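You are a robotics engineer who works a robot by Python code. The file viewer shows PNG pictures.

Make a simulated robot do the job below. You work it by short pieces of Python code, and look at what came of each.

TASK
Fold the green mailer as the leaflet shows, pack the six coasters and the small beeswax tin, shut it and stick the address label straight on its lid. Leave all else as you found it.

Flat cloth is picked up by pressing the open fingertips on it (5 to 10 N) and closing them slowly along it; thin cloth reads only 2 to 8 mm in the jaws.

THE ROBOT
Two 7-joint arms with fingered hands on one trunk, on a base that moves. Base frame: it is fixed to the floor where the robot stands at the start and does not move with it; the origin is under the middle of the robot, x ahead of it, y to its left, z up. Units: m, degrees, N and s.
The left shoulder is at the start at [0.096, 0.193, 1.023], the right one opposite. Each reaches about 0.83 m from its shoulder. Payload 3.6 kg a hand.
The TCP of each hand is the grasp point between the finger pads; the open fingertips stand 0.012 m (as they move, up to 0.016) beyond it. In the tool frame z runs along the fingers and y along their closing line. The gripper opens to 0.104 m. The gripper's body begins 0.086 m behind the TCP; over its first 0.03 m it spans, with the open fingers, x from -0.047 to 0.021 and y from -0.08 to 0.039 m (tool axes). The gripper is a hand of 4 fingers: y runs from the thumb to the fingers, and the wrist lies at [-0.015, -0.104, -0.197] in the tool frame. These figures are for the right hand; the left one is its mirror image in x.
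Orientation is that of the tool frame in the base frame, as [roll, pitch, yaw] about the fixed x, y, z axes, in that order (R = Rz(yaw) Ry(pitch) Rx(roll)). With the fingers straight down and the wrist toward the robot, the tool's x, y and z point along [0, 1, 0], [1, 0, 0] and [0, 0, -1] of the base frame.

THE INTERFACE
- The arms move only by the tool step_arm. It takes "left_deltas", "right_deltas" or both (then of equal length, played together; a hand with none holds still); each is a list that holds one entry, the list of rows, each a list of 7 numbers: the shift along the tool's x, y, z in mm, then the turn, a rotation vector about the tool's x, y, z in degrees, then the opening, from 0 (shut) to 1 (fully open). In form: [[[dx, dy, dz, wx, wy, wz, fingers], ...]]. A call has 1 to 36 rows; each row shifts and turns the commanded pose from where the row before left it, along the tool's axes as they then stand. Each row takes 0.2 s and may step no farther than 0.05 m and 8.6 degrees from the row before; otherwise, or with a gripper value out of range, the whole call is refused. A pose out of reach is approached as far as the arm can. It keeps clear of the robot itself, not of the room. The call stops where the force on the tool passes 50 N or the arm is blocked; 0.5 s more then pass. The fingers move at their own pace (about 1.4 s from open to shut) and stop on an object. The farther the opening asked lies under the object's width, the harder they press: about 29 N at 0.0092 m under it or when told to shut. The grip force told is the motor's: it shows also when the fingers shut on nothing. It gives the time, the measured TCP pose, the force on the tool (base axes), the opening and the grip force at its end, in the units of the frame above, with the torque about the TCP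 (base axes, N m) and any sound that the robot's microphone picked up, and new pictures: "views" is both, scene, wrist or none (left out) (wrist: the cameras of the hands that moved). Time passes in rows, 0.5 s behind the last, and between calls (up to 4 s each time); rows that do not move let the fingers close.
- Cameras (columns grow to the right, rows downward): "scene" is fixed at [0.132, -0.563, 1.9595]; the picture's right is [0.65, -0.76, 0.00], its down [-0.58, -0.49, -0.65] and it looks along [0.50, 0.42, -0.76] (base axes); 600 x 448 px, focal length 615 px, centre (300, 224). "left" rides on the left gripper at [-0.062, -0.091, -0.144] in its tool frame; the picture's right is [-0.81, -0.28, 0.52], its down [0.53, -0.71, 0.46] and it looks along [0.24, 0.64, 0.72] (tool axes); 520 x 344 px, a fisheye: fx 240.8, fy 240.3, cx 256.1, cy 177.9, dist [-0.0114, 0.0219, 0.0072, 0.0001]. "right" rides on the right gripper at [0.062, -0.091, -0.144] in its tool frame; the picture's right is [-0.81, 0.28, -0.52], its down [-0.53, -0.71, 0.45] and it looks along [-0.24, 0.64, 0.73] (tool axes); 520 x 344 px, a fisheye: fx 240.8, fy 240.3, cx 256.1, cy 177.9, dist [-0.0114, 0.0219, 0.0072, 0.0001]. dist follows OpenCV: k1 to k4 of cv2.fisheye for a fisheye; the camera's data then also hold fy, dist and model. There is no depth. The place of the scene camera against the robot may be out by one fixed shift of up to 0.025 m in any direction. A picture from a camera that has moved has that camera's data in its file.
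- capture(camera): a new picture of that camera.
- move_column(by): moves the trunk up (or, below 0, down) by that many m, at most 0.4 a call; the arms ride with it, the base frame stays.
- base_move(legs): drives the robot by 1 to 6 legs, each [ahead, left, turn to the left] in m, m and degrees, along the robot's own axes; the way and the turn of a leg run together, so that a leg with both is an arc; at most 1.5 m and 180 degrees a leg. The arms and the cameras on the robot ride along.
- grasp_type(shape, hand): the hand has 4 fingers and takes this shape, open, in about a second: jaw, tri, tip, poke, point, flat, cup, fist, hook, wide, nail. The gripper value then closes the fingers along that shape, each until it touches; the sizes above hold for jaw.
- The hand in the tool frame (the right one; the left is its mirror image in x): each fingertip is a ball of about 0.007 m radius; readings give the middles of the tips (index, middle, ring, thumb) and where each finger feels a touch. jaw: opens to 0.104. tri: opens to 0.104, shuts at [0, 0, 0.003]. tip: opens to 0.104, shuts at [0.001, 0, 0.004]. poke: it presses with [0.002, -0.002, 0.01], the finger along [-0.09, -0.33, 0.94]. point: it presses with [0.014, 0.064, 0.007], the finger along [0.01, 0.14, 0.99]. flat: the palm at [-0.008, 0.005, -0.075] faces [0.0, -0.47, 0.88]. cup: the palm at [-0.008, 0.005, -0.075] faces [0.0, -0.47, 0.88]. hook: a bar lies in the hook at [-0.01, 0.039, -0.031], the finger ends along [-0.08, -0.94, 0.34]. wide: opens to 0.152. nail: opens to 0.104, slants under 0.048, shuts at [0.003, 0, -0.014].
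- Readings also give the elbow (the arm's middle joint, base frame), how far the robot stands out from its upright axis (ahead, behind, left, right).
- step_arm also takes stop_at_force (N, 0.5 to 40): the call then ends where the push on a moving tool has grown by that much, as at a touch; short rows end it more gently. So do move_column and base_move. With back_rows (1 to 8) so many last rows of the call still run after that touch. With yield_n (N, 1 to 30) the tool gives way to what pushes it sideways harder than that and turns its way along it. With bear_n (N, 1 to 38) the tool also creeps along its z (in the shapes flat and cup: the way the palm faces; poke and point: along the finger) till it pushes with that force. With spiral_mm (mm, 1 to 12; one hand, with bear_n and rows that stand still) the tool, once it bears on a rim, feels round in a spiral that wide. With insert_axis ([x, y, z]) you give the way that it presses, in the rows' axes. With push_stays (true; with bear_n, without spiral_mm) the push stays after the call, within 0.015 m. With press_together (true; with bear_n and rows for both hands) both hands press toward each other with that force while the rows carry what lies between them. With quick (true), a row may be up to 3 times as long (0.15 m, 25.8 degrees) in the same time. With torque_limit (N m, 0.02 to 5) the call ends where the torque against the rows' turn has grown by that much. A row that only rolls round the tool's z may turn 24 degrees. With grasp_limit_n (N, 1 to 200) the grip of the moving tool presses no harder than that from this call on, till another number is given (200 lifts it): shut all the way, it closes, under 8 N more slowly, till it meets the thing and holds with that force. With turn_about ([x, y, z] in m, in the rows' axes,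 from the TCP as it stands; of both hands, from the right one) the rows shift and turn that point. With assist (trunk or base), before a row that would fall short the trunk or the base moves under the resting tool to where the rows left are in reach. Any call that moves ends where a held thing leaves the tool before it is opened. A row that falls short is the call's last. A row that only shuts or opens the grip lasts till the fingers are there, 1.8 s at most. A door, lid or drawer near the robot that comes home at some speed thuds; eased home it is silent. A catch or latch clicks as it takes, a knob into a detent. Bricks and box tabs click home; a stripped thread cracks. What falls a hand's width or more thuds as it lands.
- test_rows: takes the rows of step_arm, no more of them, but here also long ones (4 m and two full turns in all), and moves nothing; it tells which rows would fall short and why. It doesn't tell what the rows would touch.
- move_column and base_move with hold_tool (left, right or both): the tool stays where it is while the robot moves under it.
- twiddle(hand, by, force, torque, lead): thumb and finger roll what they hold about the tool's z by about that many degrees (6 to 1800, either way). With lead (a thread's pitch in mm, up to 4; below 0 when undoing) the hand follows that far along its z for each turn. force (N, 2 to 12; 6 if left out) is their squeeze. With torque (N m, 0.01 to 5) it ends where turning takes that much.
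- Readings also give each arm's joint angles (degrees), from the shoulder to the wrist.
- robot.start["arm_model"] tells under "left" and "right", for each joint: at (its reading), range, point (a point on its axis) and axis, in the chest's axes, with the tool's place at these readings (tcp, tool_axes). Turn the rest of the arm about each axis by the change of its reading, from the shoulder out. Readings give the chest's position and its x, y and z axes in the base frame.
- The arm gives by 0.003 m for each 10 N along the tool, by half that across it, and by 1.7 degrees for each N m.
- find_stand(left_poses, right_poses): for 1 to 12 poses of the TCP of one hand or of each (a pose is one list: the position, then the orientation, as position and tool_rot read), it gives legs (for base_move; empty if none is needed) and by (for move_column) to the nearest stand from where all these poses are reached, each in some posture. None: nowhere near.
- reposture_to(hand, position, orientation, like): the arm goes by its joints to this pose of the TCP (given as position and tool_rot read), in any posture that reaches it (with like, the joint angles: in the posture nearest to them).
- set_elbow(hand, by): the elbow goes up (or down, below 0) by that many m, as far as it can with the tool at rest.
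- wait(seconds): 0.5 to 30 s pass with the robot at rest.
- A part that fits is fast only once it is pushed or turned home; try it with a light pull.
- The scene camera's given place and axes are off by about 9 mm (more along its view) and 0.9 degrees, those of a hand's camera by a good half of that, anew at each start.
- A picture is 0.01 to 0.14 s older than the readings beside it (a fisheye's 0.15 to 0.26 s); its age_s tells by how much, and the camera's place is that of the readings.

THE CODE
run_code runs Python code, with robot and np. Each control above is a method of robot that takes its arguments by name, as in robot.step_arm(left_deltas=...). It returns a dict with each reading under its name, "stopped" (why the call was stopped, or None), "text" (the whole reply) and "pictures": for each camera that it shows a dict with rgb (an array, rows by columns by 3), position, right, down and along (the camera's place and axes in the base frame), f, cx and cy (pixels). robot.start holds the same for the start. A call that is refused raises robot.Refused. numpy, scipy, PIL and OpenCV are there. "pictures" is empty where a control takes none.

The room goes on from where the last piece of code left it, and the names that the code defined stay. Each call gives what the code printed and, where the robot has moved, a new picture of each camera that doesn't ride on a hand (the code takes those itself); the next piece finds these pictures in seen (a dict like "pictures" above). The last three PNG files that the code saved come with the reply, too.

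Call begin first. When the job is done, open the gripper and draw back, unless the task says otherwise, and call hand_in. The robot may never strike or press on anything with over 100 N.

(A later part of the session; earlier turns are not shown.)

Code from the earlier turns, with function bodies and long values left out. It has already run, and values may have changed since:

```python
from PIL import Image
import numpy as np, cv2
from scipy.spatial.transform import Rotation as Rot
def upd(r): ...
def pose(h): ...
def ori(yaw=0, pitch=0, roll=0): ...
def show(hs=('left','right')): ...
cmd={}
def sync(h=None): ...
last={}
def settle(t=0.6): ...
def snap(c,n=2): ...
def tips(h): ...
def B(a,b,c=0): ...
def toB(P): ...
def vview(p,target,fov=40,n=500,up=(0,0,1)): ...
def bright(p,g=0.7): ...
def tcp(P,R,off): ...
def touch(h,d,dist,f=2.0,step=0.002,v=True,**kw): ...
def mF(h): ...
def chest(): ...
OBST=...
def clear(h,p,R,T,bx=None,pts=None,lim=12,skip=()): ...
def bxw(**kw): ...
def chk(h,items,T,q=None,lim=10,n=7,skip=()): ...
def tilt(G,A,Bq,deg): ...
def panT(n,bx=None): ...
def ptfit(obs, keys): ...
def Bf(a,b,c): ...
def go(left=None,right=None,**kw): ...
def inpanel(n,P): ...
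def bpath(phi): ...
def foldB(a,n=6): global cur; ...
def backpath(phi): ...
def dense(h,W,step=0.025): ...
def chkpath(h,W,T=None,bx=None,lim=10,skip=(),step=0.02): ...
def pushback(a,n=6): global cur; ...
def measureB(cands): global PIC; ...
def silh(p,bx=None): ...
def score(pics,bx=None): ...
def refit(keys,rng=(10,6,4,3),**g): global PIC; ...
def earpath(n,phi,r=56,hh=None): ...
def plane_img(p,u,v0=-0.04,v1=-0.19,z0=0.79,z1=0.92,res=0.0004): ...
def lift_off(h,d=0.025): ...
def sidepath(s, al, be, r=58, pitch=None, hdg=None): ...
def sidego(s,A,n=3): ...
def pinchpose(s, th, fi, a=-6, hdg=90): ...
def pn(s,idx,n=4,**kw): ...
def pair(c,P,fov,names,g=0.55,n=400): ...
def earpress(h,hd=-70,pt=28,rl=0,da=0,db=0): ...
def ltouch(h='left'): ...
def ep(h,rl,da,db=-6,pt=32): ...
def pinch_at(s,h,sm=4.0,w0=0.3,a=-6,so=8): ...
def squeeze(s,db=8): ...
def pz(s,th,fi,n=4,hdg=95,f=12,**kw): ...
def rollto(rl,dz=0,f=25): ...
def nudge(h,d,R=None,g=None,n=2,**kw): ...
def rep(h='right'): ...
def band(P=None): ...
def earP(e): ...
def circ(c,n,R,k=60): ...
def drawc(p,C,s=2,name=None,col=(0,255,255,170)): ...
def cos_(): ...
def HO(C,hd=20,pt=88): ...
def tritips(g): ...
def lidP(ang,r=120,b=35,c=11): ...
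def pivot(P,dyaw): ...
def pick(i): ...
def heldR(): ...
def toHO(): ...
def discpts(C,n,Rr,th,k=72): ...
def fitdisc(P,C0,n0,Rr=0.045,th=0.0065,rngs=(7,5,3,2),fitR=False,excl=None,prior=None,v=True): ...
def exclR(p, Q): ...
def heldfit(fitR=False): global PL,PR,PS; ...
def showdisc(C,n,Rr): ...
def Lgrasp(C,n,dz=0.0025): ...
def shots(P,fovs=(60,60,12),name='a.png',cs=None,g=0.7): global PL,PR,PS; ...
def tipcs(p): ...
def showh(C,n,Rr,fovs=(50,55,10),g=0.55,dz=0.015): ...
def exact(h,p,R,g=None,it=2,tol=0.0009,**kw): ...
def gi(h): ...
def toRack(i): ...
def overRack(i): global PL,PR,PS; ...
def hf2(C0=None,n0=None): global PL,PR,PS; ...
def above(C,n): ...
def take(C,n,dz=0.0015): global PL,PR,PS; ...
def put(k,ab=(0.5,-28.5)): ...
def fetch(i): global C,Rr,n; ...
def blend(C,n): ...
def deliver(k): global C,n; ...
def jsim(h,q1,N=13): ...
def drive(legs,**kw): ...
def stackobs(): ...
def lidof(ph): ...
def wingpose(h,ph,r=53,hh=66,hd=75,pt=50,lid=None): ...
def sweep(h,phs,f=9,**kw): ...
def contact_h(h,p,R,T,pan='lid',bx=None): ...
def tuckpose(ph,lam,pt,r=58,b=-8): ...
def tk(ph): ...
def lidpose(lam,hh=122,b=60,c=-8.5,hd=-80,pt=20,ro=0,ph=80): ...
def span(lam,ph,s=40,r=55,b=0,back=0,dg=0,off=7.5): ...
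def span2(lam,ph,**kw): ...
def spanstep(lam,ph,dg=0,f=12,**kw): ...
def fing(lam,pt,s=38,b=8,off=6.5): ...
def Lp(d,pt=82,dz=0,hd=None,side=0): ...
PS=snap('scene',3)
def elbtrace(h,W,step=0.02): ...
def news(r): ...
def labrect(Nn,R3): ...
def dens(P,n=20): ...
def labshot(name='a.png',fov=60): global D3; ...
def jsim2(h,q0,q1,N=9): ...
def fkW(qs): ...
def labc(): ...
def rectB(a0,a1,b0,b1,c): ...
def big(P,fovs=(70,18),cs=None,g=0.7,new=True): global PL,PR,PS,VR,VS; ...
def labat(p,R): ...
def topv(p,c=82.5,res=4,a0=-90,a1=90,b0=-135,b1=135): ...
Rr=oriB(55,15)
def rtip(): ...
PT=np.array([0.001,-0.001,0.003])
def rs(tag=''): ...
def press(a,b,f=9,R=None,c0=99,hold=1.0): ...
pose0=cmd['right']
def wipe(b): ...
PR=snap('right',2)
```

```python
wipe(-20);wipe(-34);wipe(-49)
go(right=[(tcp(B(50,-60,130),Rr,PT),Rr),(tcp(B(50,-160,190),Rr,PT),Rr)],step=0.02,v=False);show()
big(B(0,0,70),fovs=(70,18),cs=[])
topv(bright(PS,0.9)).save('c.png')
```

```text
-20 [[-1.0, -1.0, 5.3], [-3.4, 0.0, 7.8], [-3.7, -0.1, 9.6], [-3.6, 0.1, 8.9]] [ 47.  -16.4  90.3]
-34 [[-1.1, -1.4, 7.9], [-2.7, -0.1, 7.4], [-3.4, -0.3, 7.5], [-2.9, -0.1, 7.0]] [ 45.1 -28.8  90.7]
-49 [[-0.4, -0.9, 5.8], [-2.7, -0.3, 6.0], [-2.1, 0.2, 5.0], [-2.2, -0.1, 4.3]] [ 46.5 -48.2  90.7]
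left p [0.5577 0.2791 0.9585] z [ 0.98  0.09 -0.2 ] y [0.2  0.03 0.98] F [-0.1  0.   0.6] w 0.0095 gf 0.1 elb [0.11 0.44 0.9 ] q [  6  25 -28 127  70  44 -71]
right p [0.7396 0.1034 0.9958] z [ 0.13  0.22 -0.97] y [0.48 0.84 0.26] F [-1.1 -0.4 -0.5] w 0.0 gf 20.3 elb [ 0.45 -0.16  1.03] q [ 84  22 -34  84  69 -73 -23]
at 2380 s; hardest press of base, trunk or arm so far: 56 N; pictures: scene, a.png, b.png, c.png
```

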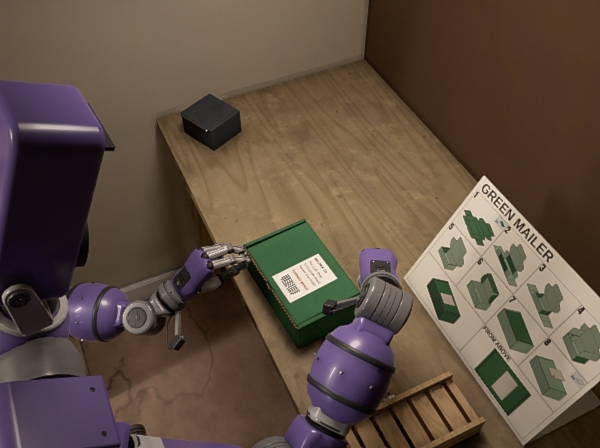

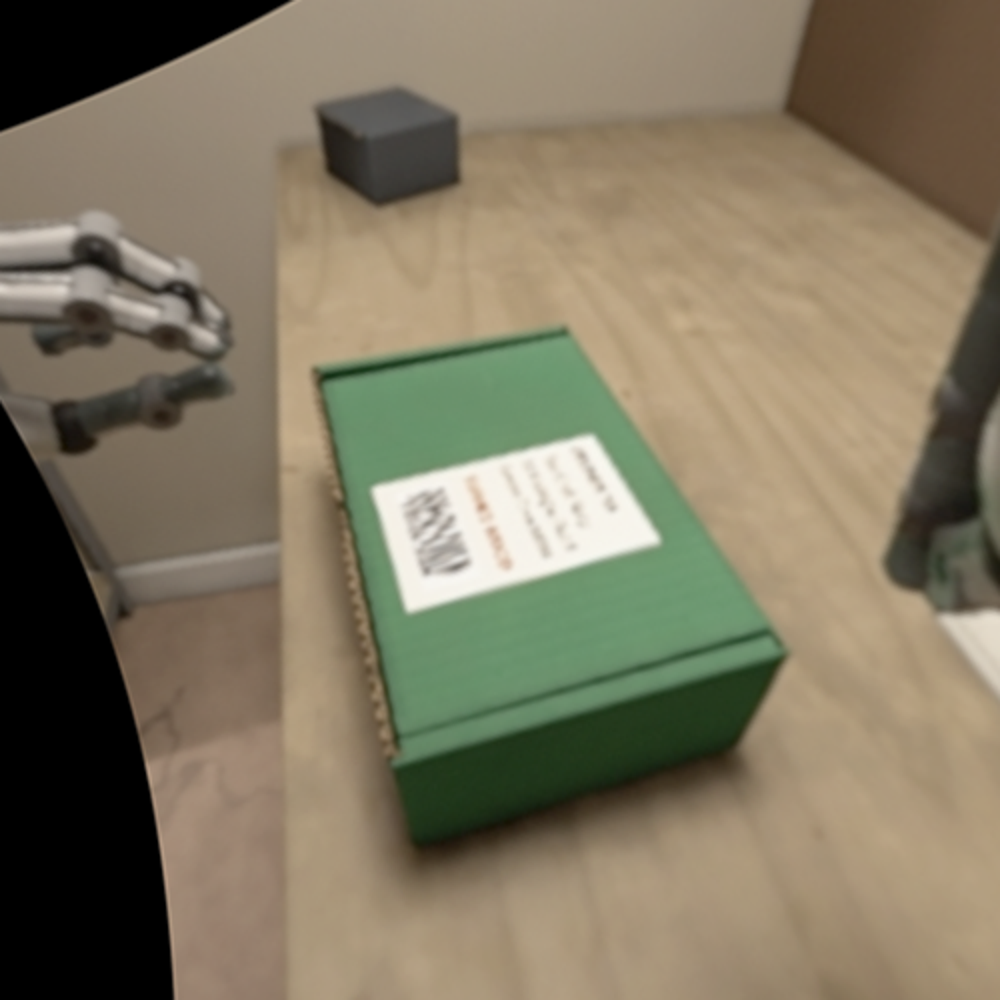

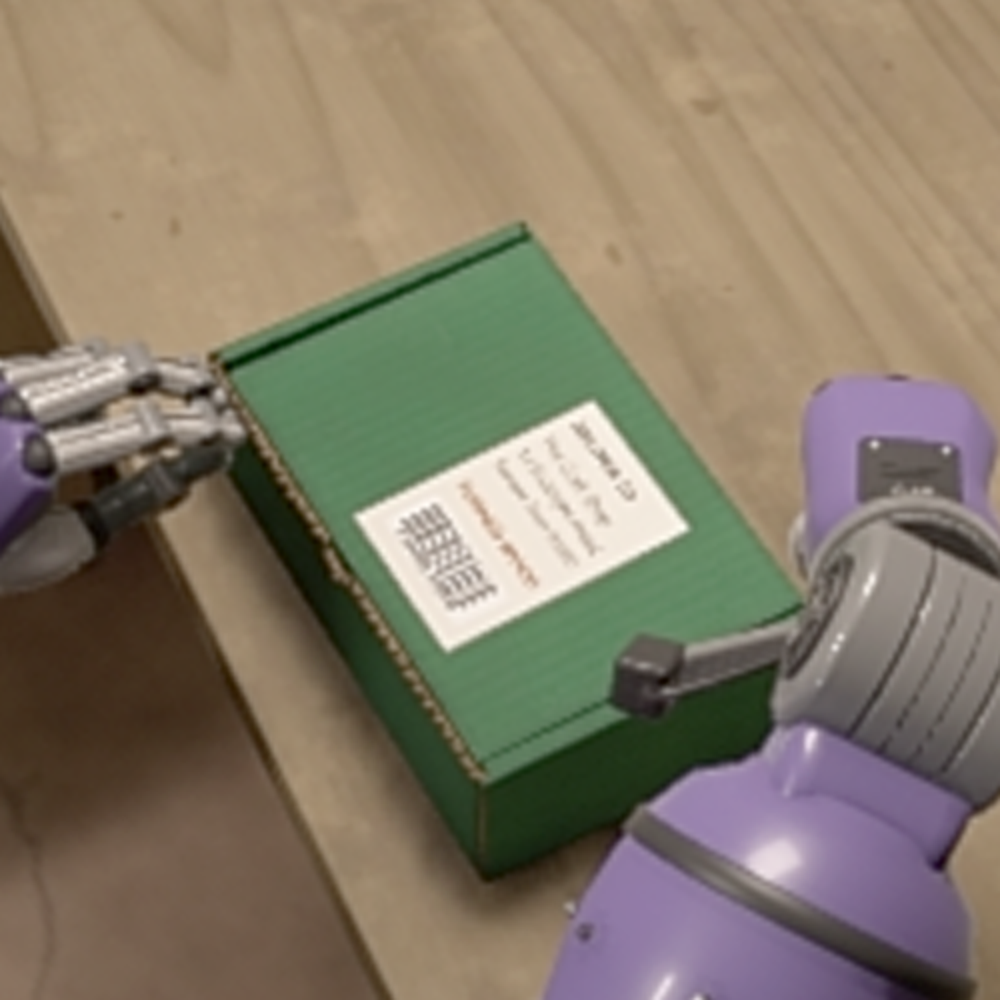

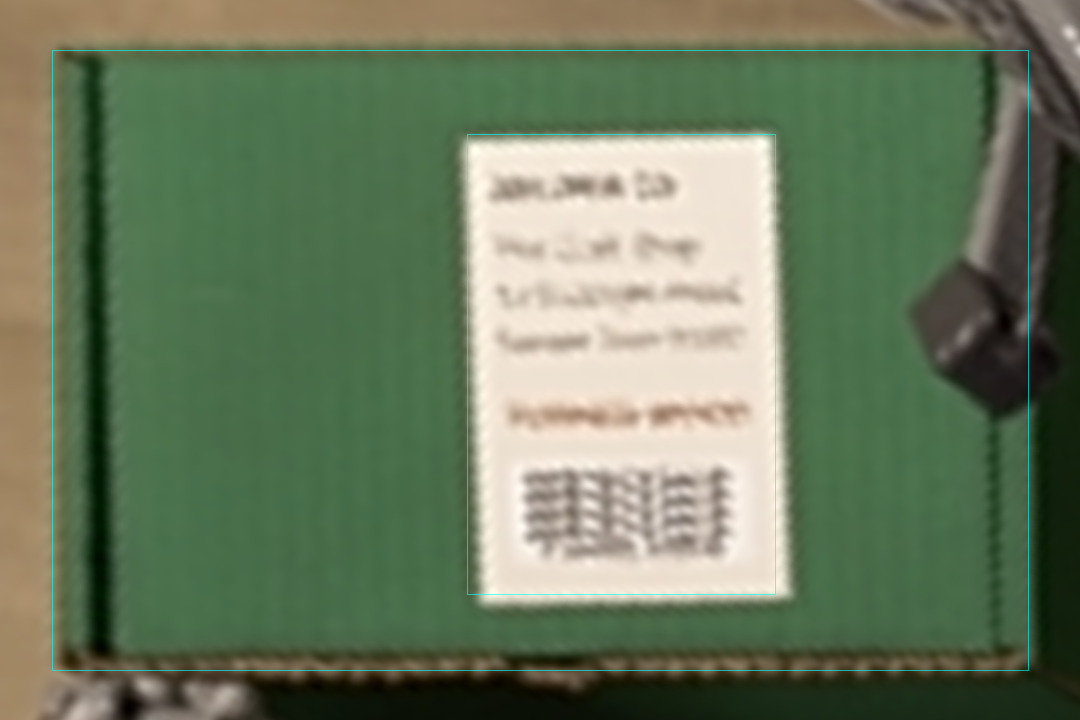

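```python
print(OBST)
for yaw,pit,p in ((30,60,(0.56,0.42,1.05)),(50,45,(0.56,0.48,1.05)),(70,30,(0.56,0.50,1.02)),(85,20,(0.55,0.50,1.02))):
    print('---',yaw,pit)
    go(left=[(np.array([0.56,0.30,1.03]),ori(5,70)),(np.array(p),ori(yaw,pit))],test=True,step=0.04,ang=8)
```

```text
{'disp': ([(652, 777), (747, 818), (705, 925), (575, 870), (595, 805)], 885), 'rack': ([(605, -55), (852, -55), (852, -172), (605, -172)], 852), 'stack': ([(np.float64(721.8961265461155), np.float64(221.56315234722308)), (np.float64(718.318464574146), np.float64(239.5492736683823)), (np.float64(708.1301452618833), np.float64(254.7971710629908)), (np.float64(692.8822478672747), np.float64(264.98549037525356)), (np.float64(674.8961265461155), np.float64(268.5631523472231)), (np.float64(656.9100052249563), np.float64(264.98549037525356)), (np.float64(641.6621078303477), np.float64(254.79717106299083)), (np.float64(631.473788518085), np.float64(239.5492736683823)), (np.float64(627.8961265461155), np.float64(221.56315234722308)), (np.float64(631.473788518085), np.float64(203.57703102606388)), (np.float64(641.6621078303477), np.float64(188.32913363145536)), (np.float64(656.9100052249563), np.float64(178.1408143191926)), (np.float64(674.8961265461155), np.float64(174.56315234722308)), (np.float64(692.8822478672747), np.float64(178.1408143191926)), (np.float64(708.1301452618833), np.float64(188.32913363145533)), (np.float64(718.318464574146), np.float64(203.57703102606382))], 843), 'shelf': ([(140, 590), (140, 972), (-300, 972), (-300, 590)], 2000)}
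--- 30 60
left hand would fall short: row 2, 3, 4, 5, 6 (row 2: joint 4 at its end (1 is at the shoulder); short by 0.009 m and 1.0 degrees; the last pose is in reach with the trunk moved by 0.05 m; with assist the robot looks for a place from which the rows are in reach)
left fingertips at the last pose, as now bent (base frame): [[0.691, 0.144, 1.053], [0.69, 0.161, 1.054], [0.628, 0.171, 1.068], [0.678, 0.15, 1.035]]
--- 50 45
left hand would fall short: row 2, 3, 4, 5, 6, 7, 8 (row 2: joint 4 at its end (1 is at the shoulder); short by 0.009 m and 1.0 degrees; the last pose is in reach with the trunk moved by 0.05 m; with assist the robot looks for a place from which the rows are in reach)
left fingertips at the last pose, as now bent (base frame): [[0.719, 0.203, 1.05], [0.713, 0.218, 1.051], [0.656, 0.209, 1.081], [0.7, 0.202, 1.036]]
--- 70 30
left hand would fall short: row 2, 3, 4, 5, 6, 7, 8 (row 2: joint 4 at its end (1 is at the shoulder); short by 0.009 m and 1.0 degrees; another posture of the arm reaches the last pose; with assist the robot looks for a place from which the rows are in reach)
left fingertips at the last pose, as now bent (base frame): [[0.728, 0.225, 1.017], [0.717, 0.238, 1.018], [0.673, 0.217, 1.061], [0.709, 0.217, 1.008]]
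--- 85 20
left hand would fall short: row 2, 3, 4, 5, 6, 7, 8 (row 2: joint 4 at its end (1 is at the shoulder); short by 0.009 m and 1.0 degrees; another posture of the arm reaches the last pose; with assist the robot looks for a place from which the rows are in reach)
left fingertips at the last pose, as now bent (base frame): [[0.719, 0.233, 1.015], [0.704, 0.242, 1.016], [0.672, 0.218, 1.066], [0.701, 0.218, 1.01]]
at 2383 s; hardest press of base, trunk or arm so far: 56 N; pictures: scene
```

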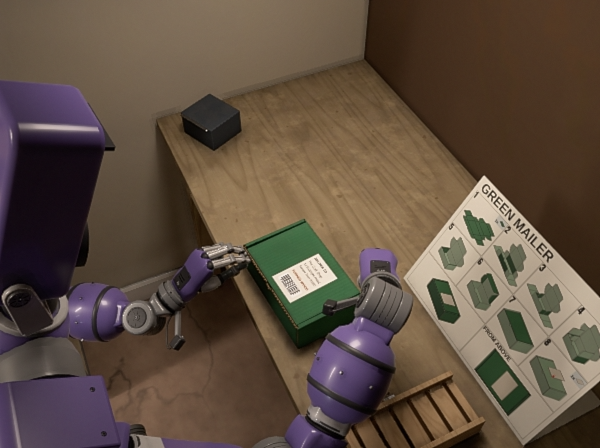

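```python
r=upd(robot.move_column(by=0.11,stop_at_force=10));print(r['stopped']);sync();show()
def rollz(R,a): return R@Rot.from_rotvec([0,0,np.radians(a)]).as_matrix()
p0,R0=pose('left')
for yaw,pit,ro,p in ((30,80,-80,(0.62,0.50,1.10)),(45,80,-80,(0.58,0.56,1.10)),(55,80,-70,(0.54,0.62,1.10))):
    R=rollz(ori(yaw,pit),ro);al=R@np.array([0.24,0.64,0.72]);print('---',yaw,pit,'y',R[:,1].round(2),'bearing',np.degrees(np.arctan2(al[1],al[0])).round(),al.round(2))
    W=[(np.array([0.62,0.36,1.09]),rollz(ori(10,80),-30)),(np.array(p),R)]
    go(left=W,test=True,step=0.04,ang=8);chkpath('left',W,lim=40)
```

```text
None
left p [0.5559 0.2795 1.0692] z [ 0.98  0.09 -0.2 ] y [0.2  0.03 0.98] F [-0.5 -0.3  0.9] w 0.0095 gf 0.1 elb [0.06 0.34 0.99] q [ -8   5 -13 119  45  25 -50]
right p [0.7385 0.1038 1.1044] z [ 0.13  0.23 -0.97] y [0.49 0.83 0.26] F [ 0.6 -0.7 -0.6] w 0.0 gf 19.7 elb [ 0.42 -0.13  1.17] q [ 72  15 -31  66  68 -72 -35]
--- 30 80 y [-0.47  0.87  0.17] bearing 74.0 [ 0.26  0.93 -0.25]
every row is in reach
left fingertips at the last pose, as now bent (base frame): [[0.777, 0.206, 1.108], [0.774, 0.209, 1.091], [0.713, 0.189, 1.083], [0.775, 0.185, 1.097]]
n 14 ikerr 0 elb v 0.22..0.33 [ 25 -20  15 107  89  51 -47] []
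--- 45 80 y [-0.68  0.72  0.17] bearing 89.0 [ 0.01  0.96 -0.25]
every row is in reach
left fingertips at the last pose, as now bent (base frame): [[0.763, 0.278, 1.108], [0.759, 0.281, 1.092], [0.706, 0.245, 1.084], [0.767, 0.258, 1.097]]
n 17 ikerr 0 elb v 0.22..0.33 [ 30 -20  23 104  81  57 -41] []
--- 55 80 y [-0.74  0.59  0.34] bearing 99.0 [-0.15  0.97 -0.13]
every row is in reach
left fingertips at the last pose, as now bent (base frame): [[0.751, 0.348, 1.109], [0.745, 0.352, 1.094], [0.697, 0.311, 1.084], [0.756, 0.33, 1.095]]
n 20 ikerr 0 elb v 0.24..0.33 [ 31 -16  30 102  75  56 -43] []
at 2395 s; hardest press of base, trunk or arm so far: 56 N; pictures: scene
```

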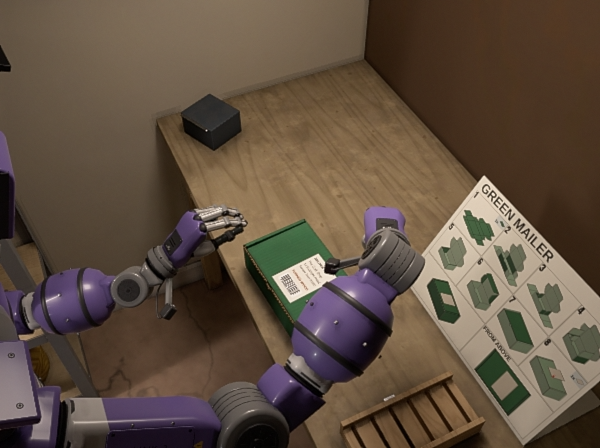

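```python
S0=robot.start['pictures']['scene']['rgb'];S1=snap('scene',3)['rgb']
im=Image.new('RGB',(1200,448));im.paste(Image.fromarray(S0),(0,0));im.paste(Image.fromarray(S1),(600,0));im.resize((1800,672),Image.BICUBIC).save('a.png')
R=rollz(ori(75,80),-70)
W=[(np.array([0.62,0.36,1.09]),rollz(ori(10,80),-30)),(np.array([0.58,0.56,1.10]),rollz(ori(45,80),-70)),(np.array([0.47,0.69,1.10]),R)]
r=go(left=W,test=True,step=0.04,ang=8);chkpath('left',W,lim=60)
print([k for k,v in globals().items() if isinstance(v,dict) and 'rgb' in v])
```

```text
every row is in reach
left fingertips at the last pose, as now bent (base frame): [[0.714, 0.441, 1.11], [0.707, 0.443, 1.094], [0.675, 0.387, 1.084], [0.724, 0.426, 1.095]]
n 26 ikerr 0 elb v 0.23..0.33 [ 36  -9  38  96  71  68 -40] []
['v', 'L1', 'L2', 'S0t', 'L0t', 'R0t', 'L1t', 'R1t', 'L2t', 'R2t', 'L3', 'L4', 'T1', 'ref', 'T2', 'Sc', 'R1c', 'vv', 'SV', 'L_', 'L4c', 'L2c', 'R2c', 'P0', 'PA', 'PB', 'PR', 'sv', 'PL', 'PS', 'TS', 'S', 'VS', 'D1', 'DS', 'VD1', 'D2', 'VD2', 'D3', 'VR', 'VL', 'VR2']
at 2399 s; hardest press of base, trunk or arm so far: 56 N; pictures: scene, a.png
```

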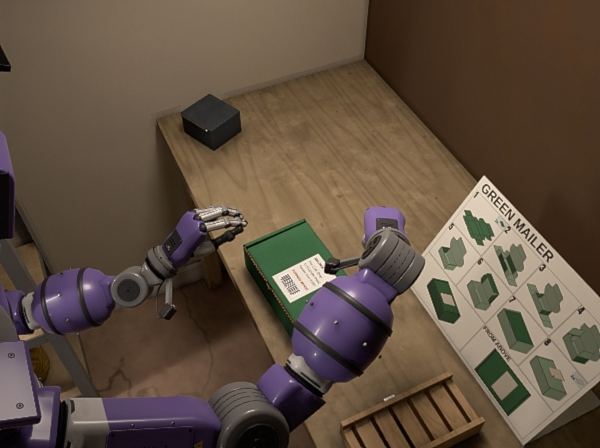

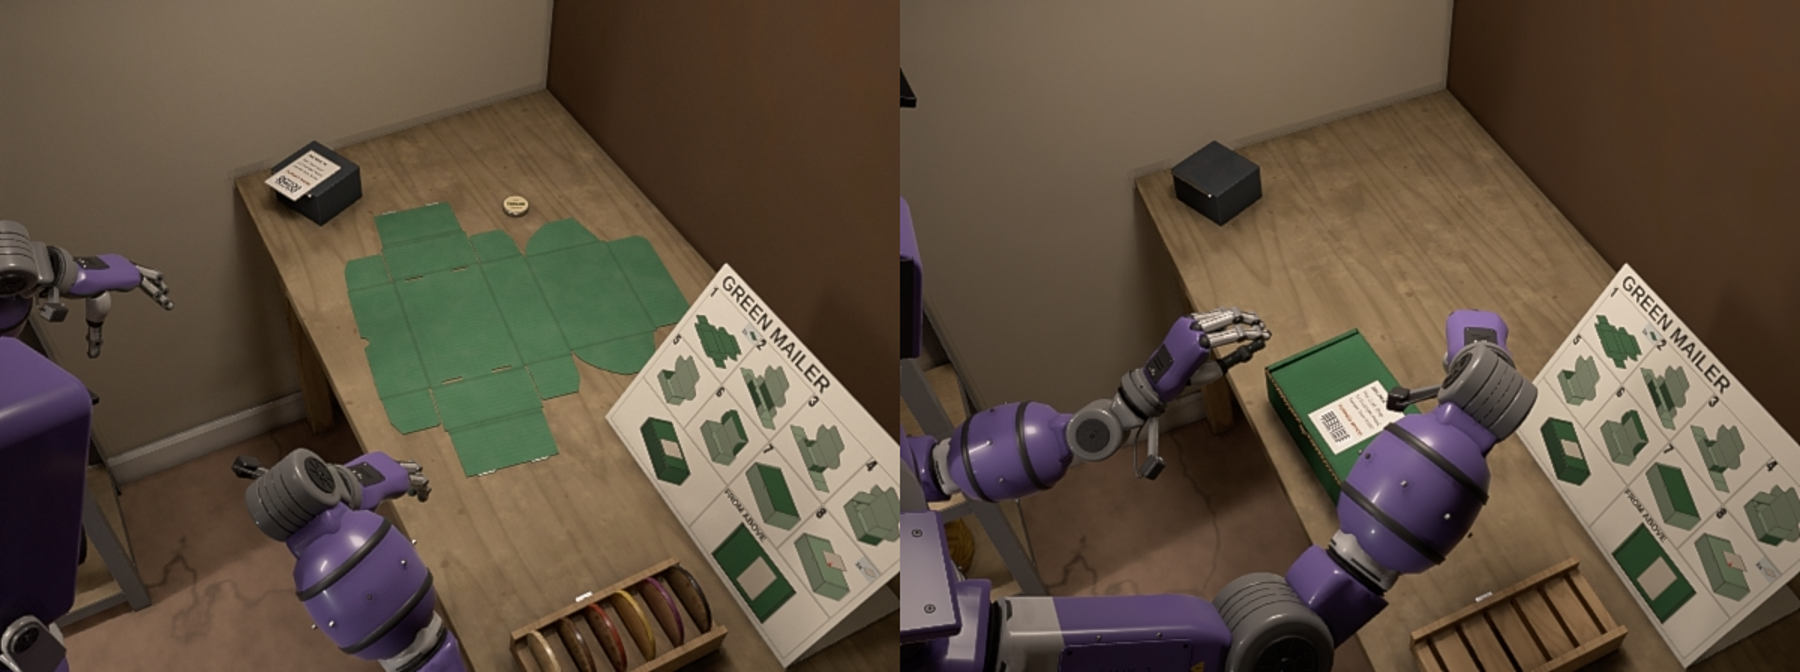

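```python
r=go(left=W,step=0.02,ang=5,stop_at_force=8);settle()
PL=snap('left',3);Image.fromarray(bright(PL,0.7)['rgb']).resize((1040,688),Image.BICUBIC).save('a.png')
drawc(vview(bright(PL,0.65),np.array([0.0,0.8,0.9]),100,500),[],2).save('b.png')
```

```text
left p [0.4706 0.6908 1.0978] z [ 0.26  0.95 -0.17] y [-0.89  0.3   0.34] F [-0.1 -0.3 -0.6] w 0.0095 gf 0.1 elb [0.23 0.41 1.01] q [ 24  16  11  95  97  97 -43]
  err left [ 0.6213  0.7585 -2.2   ] 0.1
at 2422 s; hardest press of base, trunk or arm so far: 56 N; pictures: scene, a.png, b.png
```

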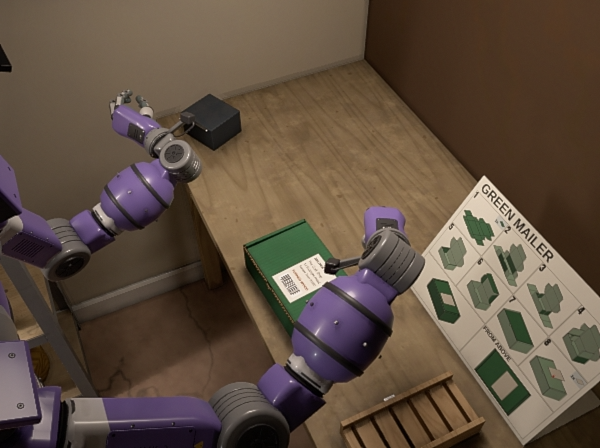

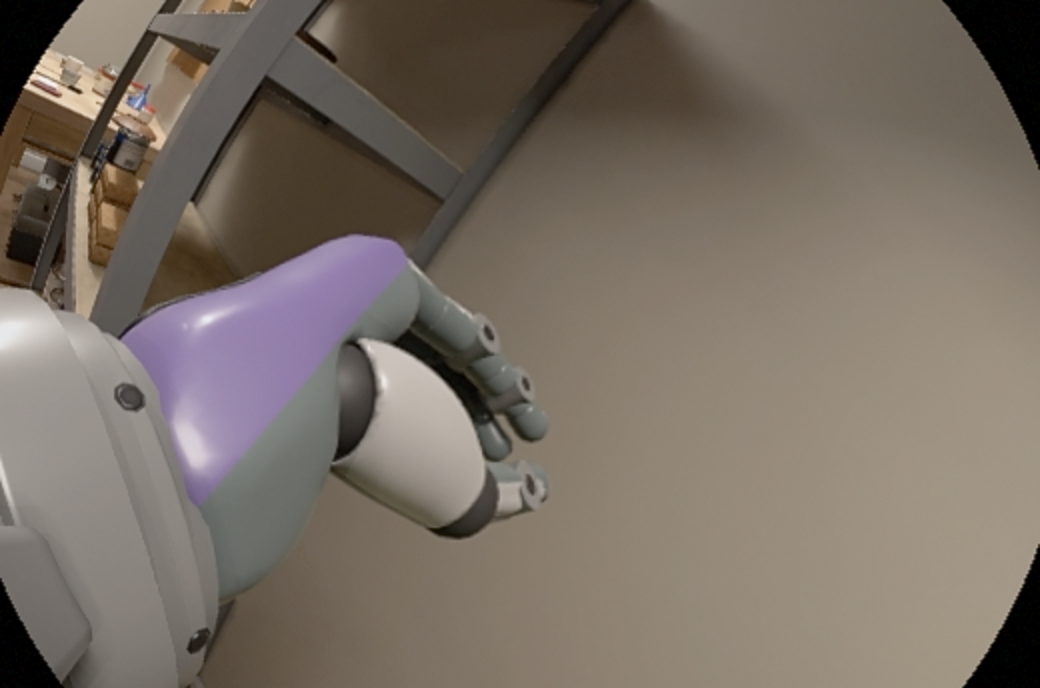

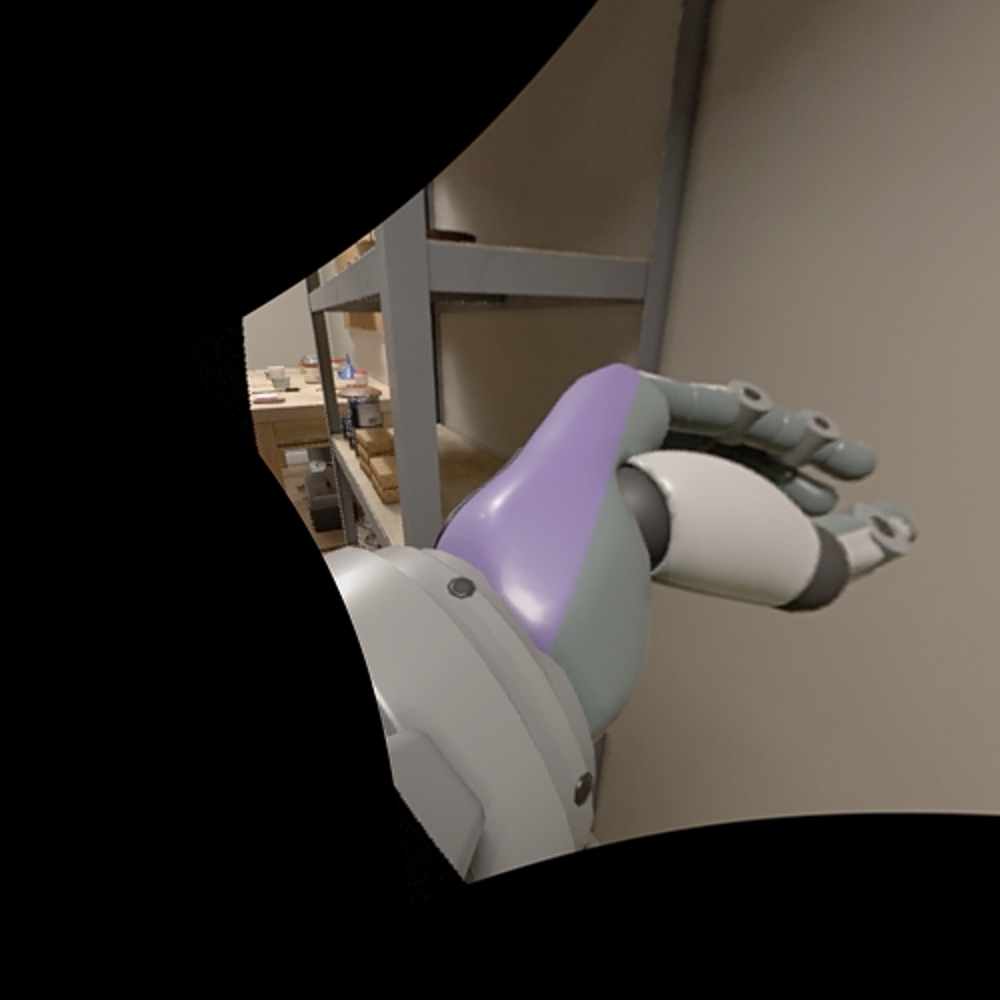

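```python
r=go(left=[(np.array([0.58,0.56,1.10]),rollz(ori(45,80),-70)),(np.array([0.58,0.46,1.10]),rollz(ori(20,80),-45))],step=0.02,ang=5,stop_at_force=8)
Wr=[(np.array([0.66,-0.02,1.12]),ori(40,20)),(np.array([0.55,-0.14,1.12]),ori(15,20))]
go(right=Wr,test=True);chkpath('right',Wr,lim=50)
```

```text
left p [0.5819 0.4608 1.099 ] z [ 0.92  0.34 -0.17] y [-0.13  0.71  0.7 ] F [ 0.3 -0.2 -0.2] w 0.0095 gf 0.0 elb [0.14 0.45 1.01] q [  8  25 -18 118 101  71 -53]
  err left [ 1.9027  0.8011 -1.    ] 0.3
every row is in reach
right fingertips at the last pose, as now bent (base frame): [[0.446, -0.355, 1.119], [0.424, -0.363, 1.165], [0.415, -0.378, 1.172], [0.442, -0.363, 1.119]]
n 17 ikerr 0 elb v -0.30..-0.14 [ 17  48  13 134  52 -75  14] []
at 2435 s; hardest press of base, trunk or arm so far: 56 N; pictures: scene
```

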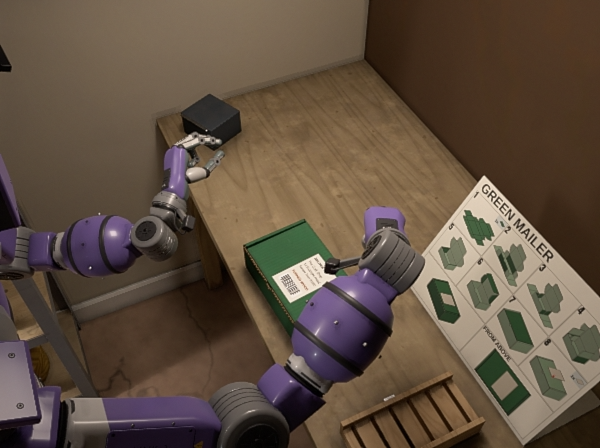

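```python
r=go(right=[Wr[0],(np.array([0.60,-0.14,1.12]),ori(20,20))],step=0.02,ang=5,stop_at_force=8)
go(left=[(None,None,1.0,8)],right=[(None,None,1.0,8)],v=False)
upd(robot.wait(seconds=5));show()
big(B(0,0,60),fovs=(55,18),cs=[])
topv(bright(PS,0.9)).save('c.png');print([l for l in last['r']['text'].split('\n') if 'hardest' in l or 'stops' in l or 'sound' in l])
```

```text
right p [ 0.6012 -0.1412  1.1222] z [ 0.32  0.12 -0.94] y [0.88 0.33 0.34] F [-0.7  0.   0.2] w 0.0 gf 20.1 elb [ 0.23 -0.3   1.11] q [ 29  50   2 121  57 -70   7]
  err right [ 1.1872 -1.2057  2.2   ] 0.5
left p [0.582  0.4604 1.0989] z [ 0.92  0.34 -0.17] y [-0.13  0.71  0.7 ] F [-0.6 -0.2 -0.1] w 0.0978 gf 0.1 elb [0.14 0.45 1.01] q [  8  25 -18 118 101  71 -53]
right p [ 0.6014 -0.141   1.1221] z [ 0.32  0.12 -0.94] y [0.88 0.33 0.34] F [ 1.2  0.  -0.5] w 0.0951 gf 0.0 elb [ 0.23 -0.3   1.11] q [ 29  50   2 121  57 -70   7]
['hardest press of base, trunk or arm so far: 56 N', 'stops so far: 2, the hardest at 52 N']
at 2465 s; hardest press of base, trunk or arm so far: 56 N; pictures: scene, a.png, b.png, c.png
```

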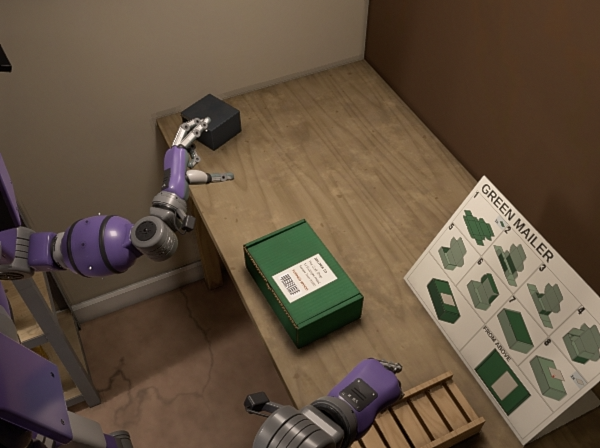

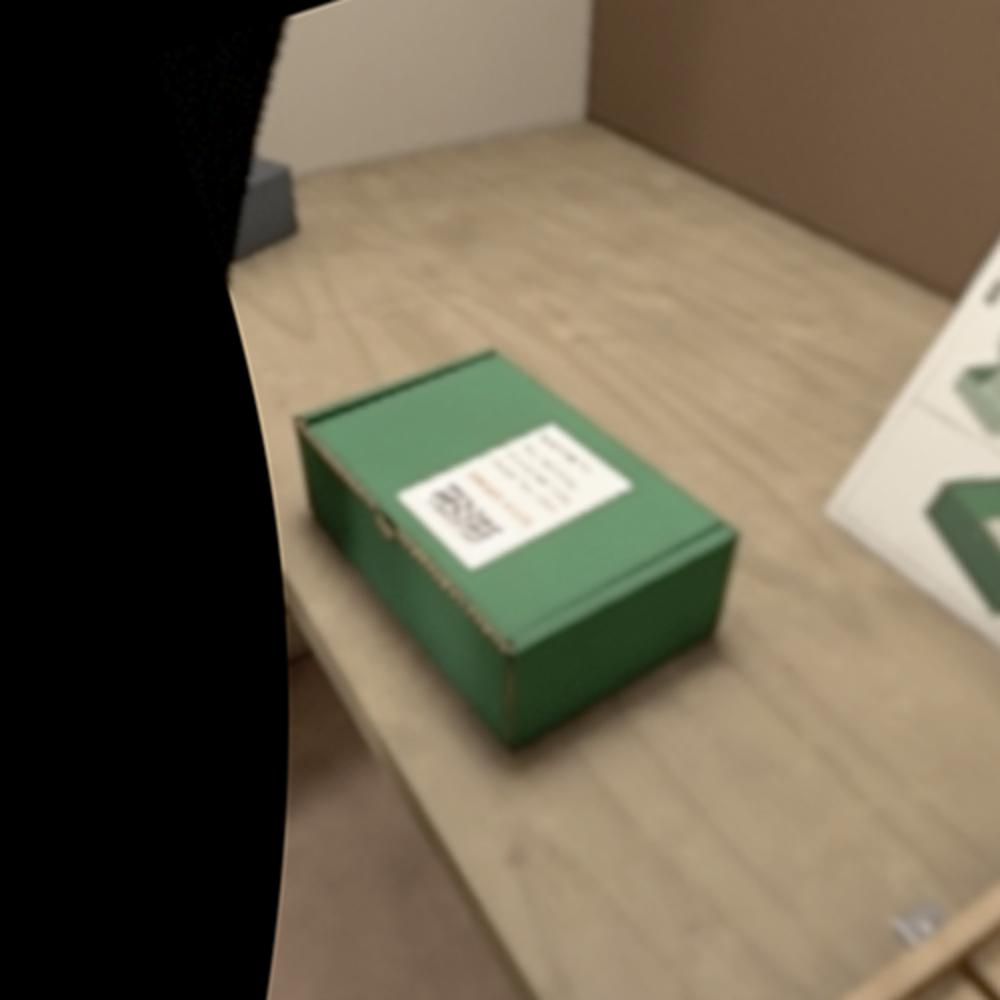

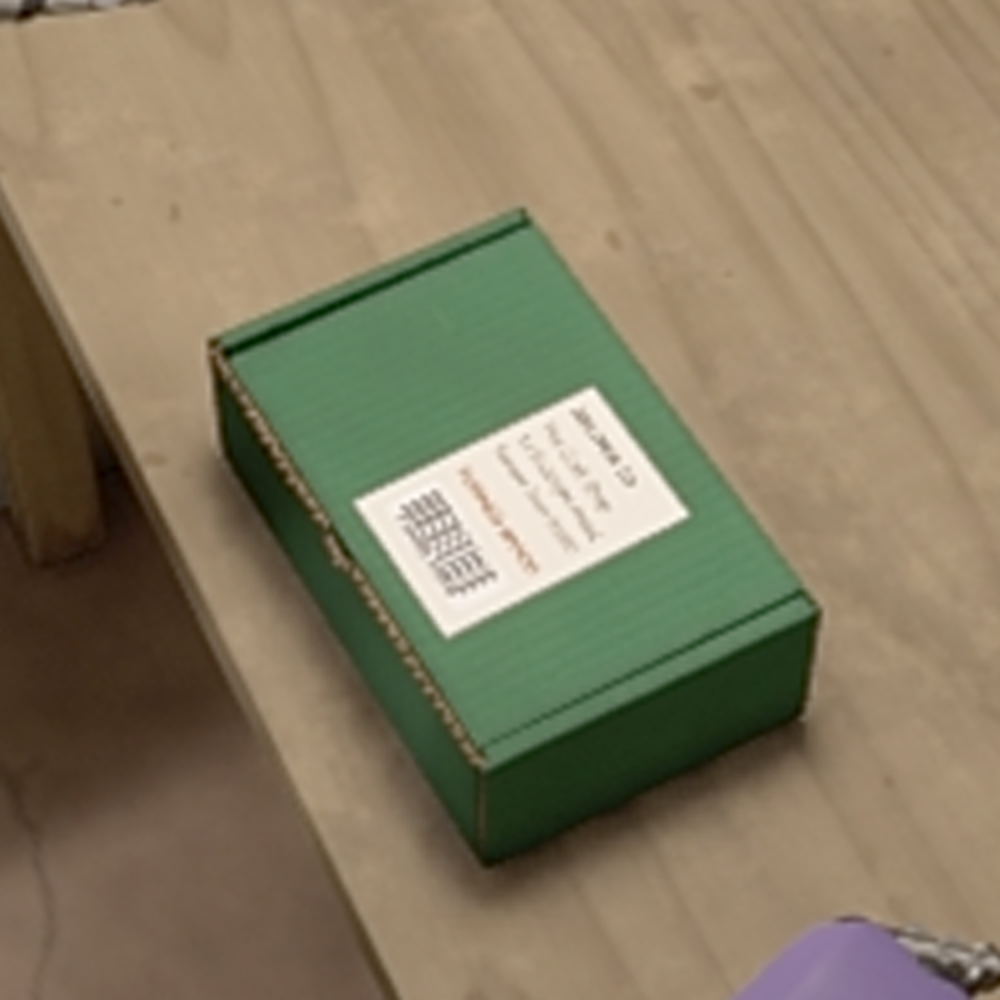

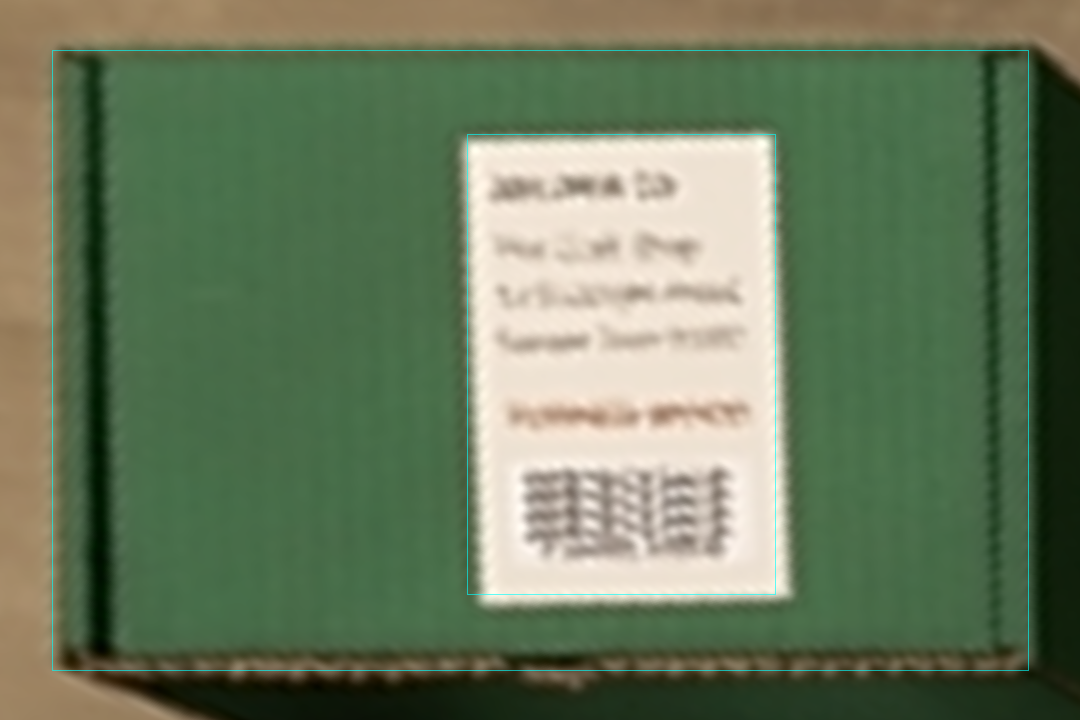

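Request:
hand_in()

```text
Handed in.
```

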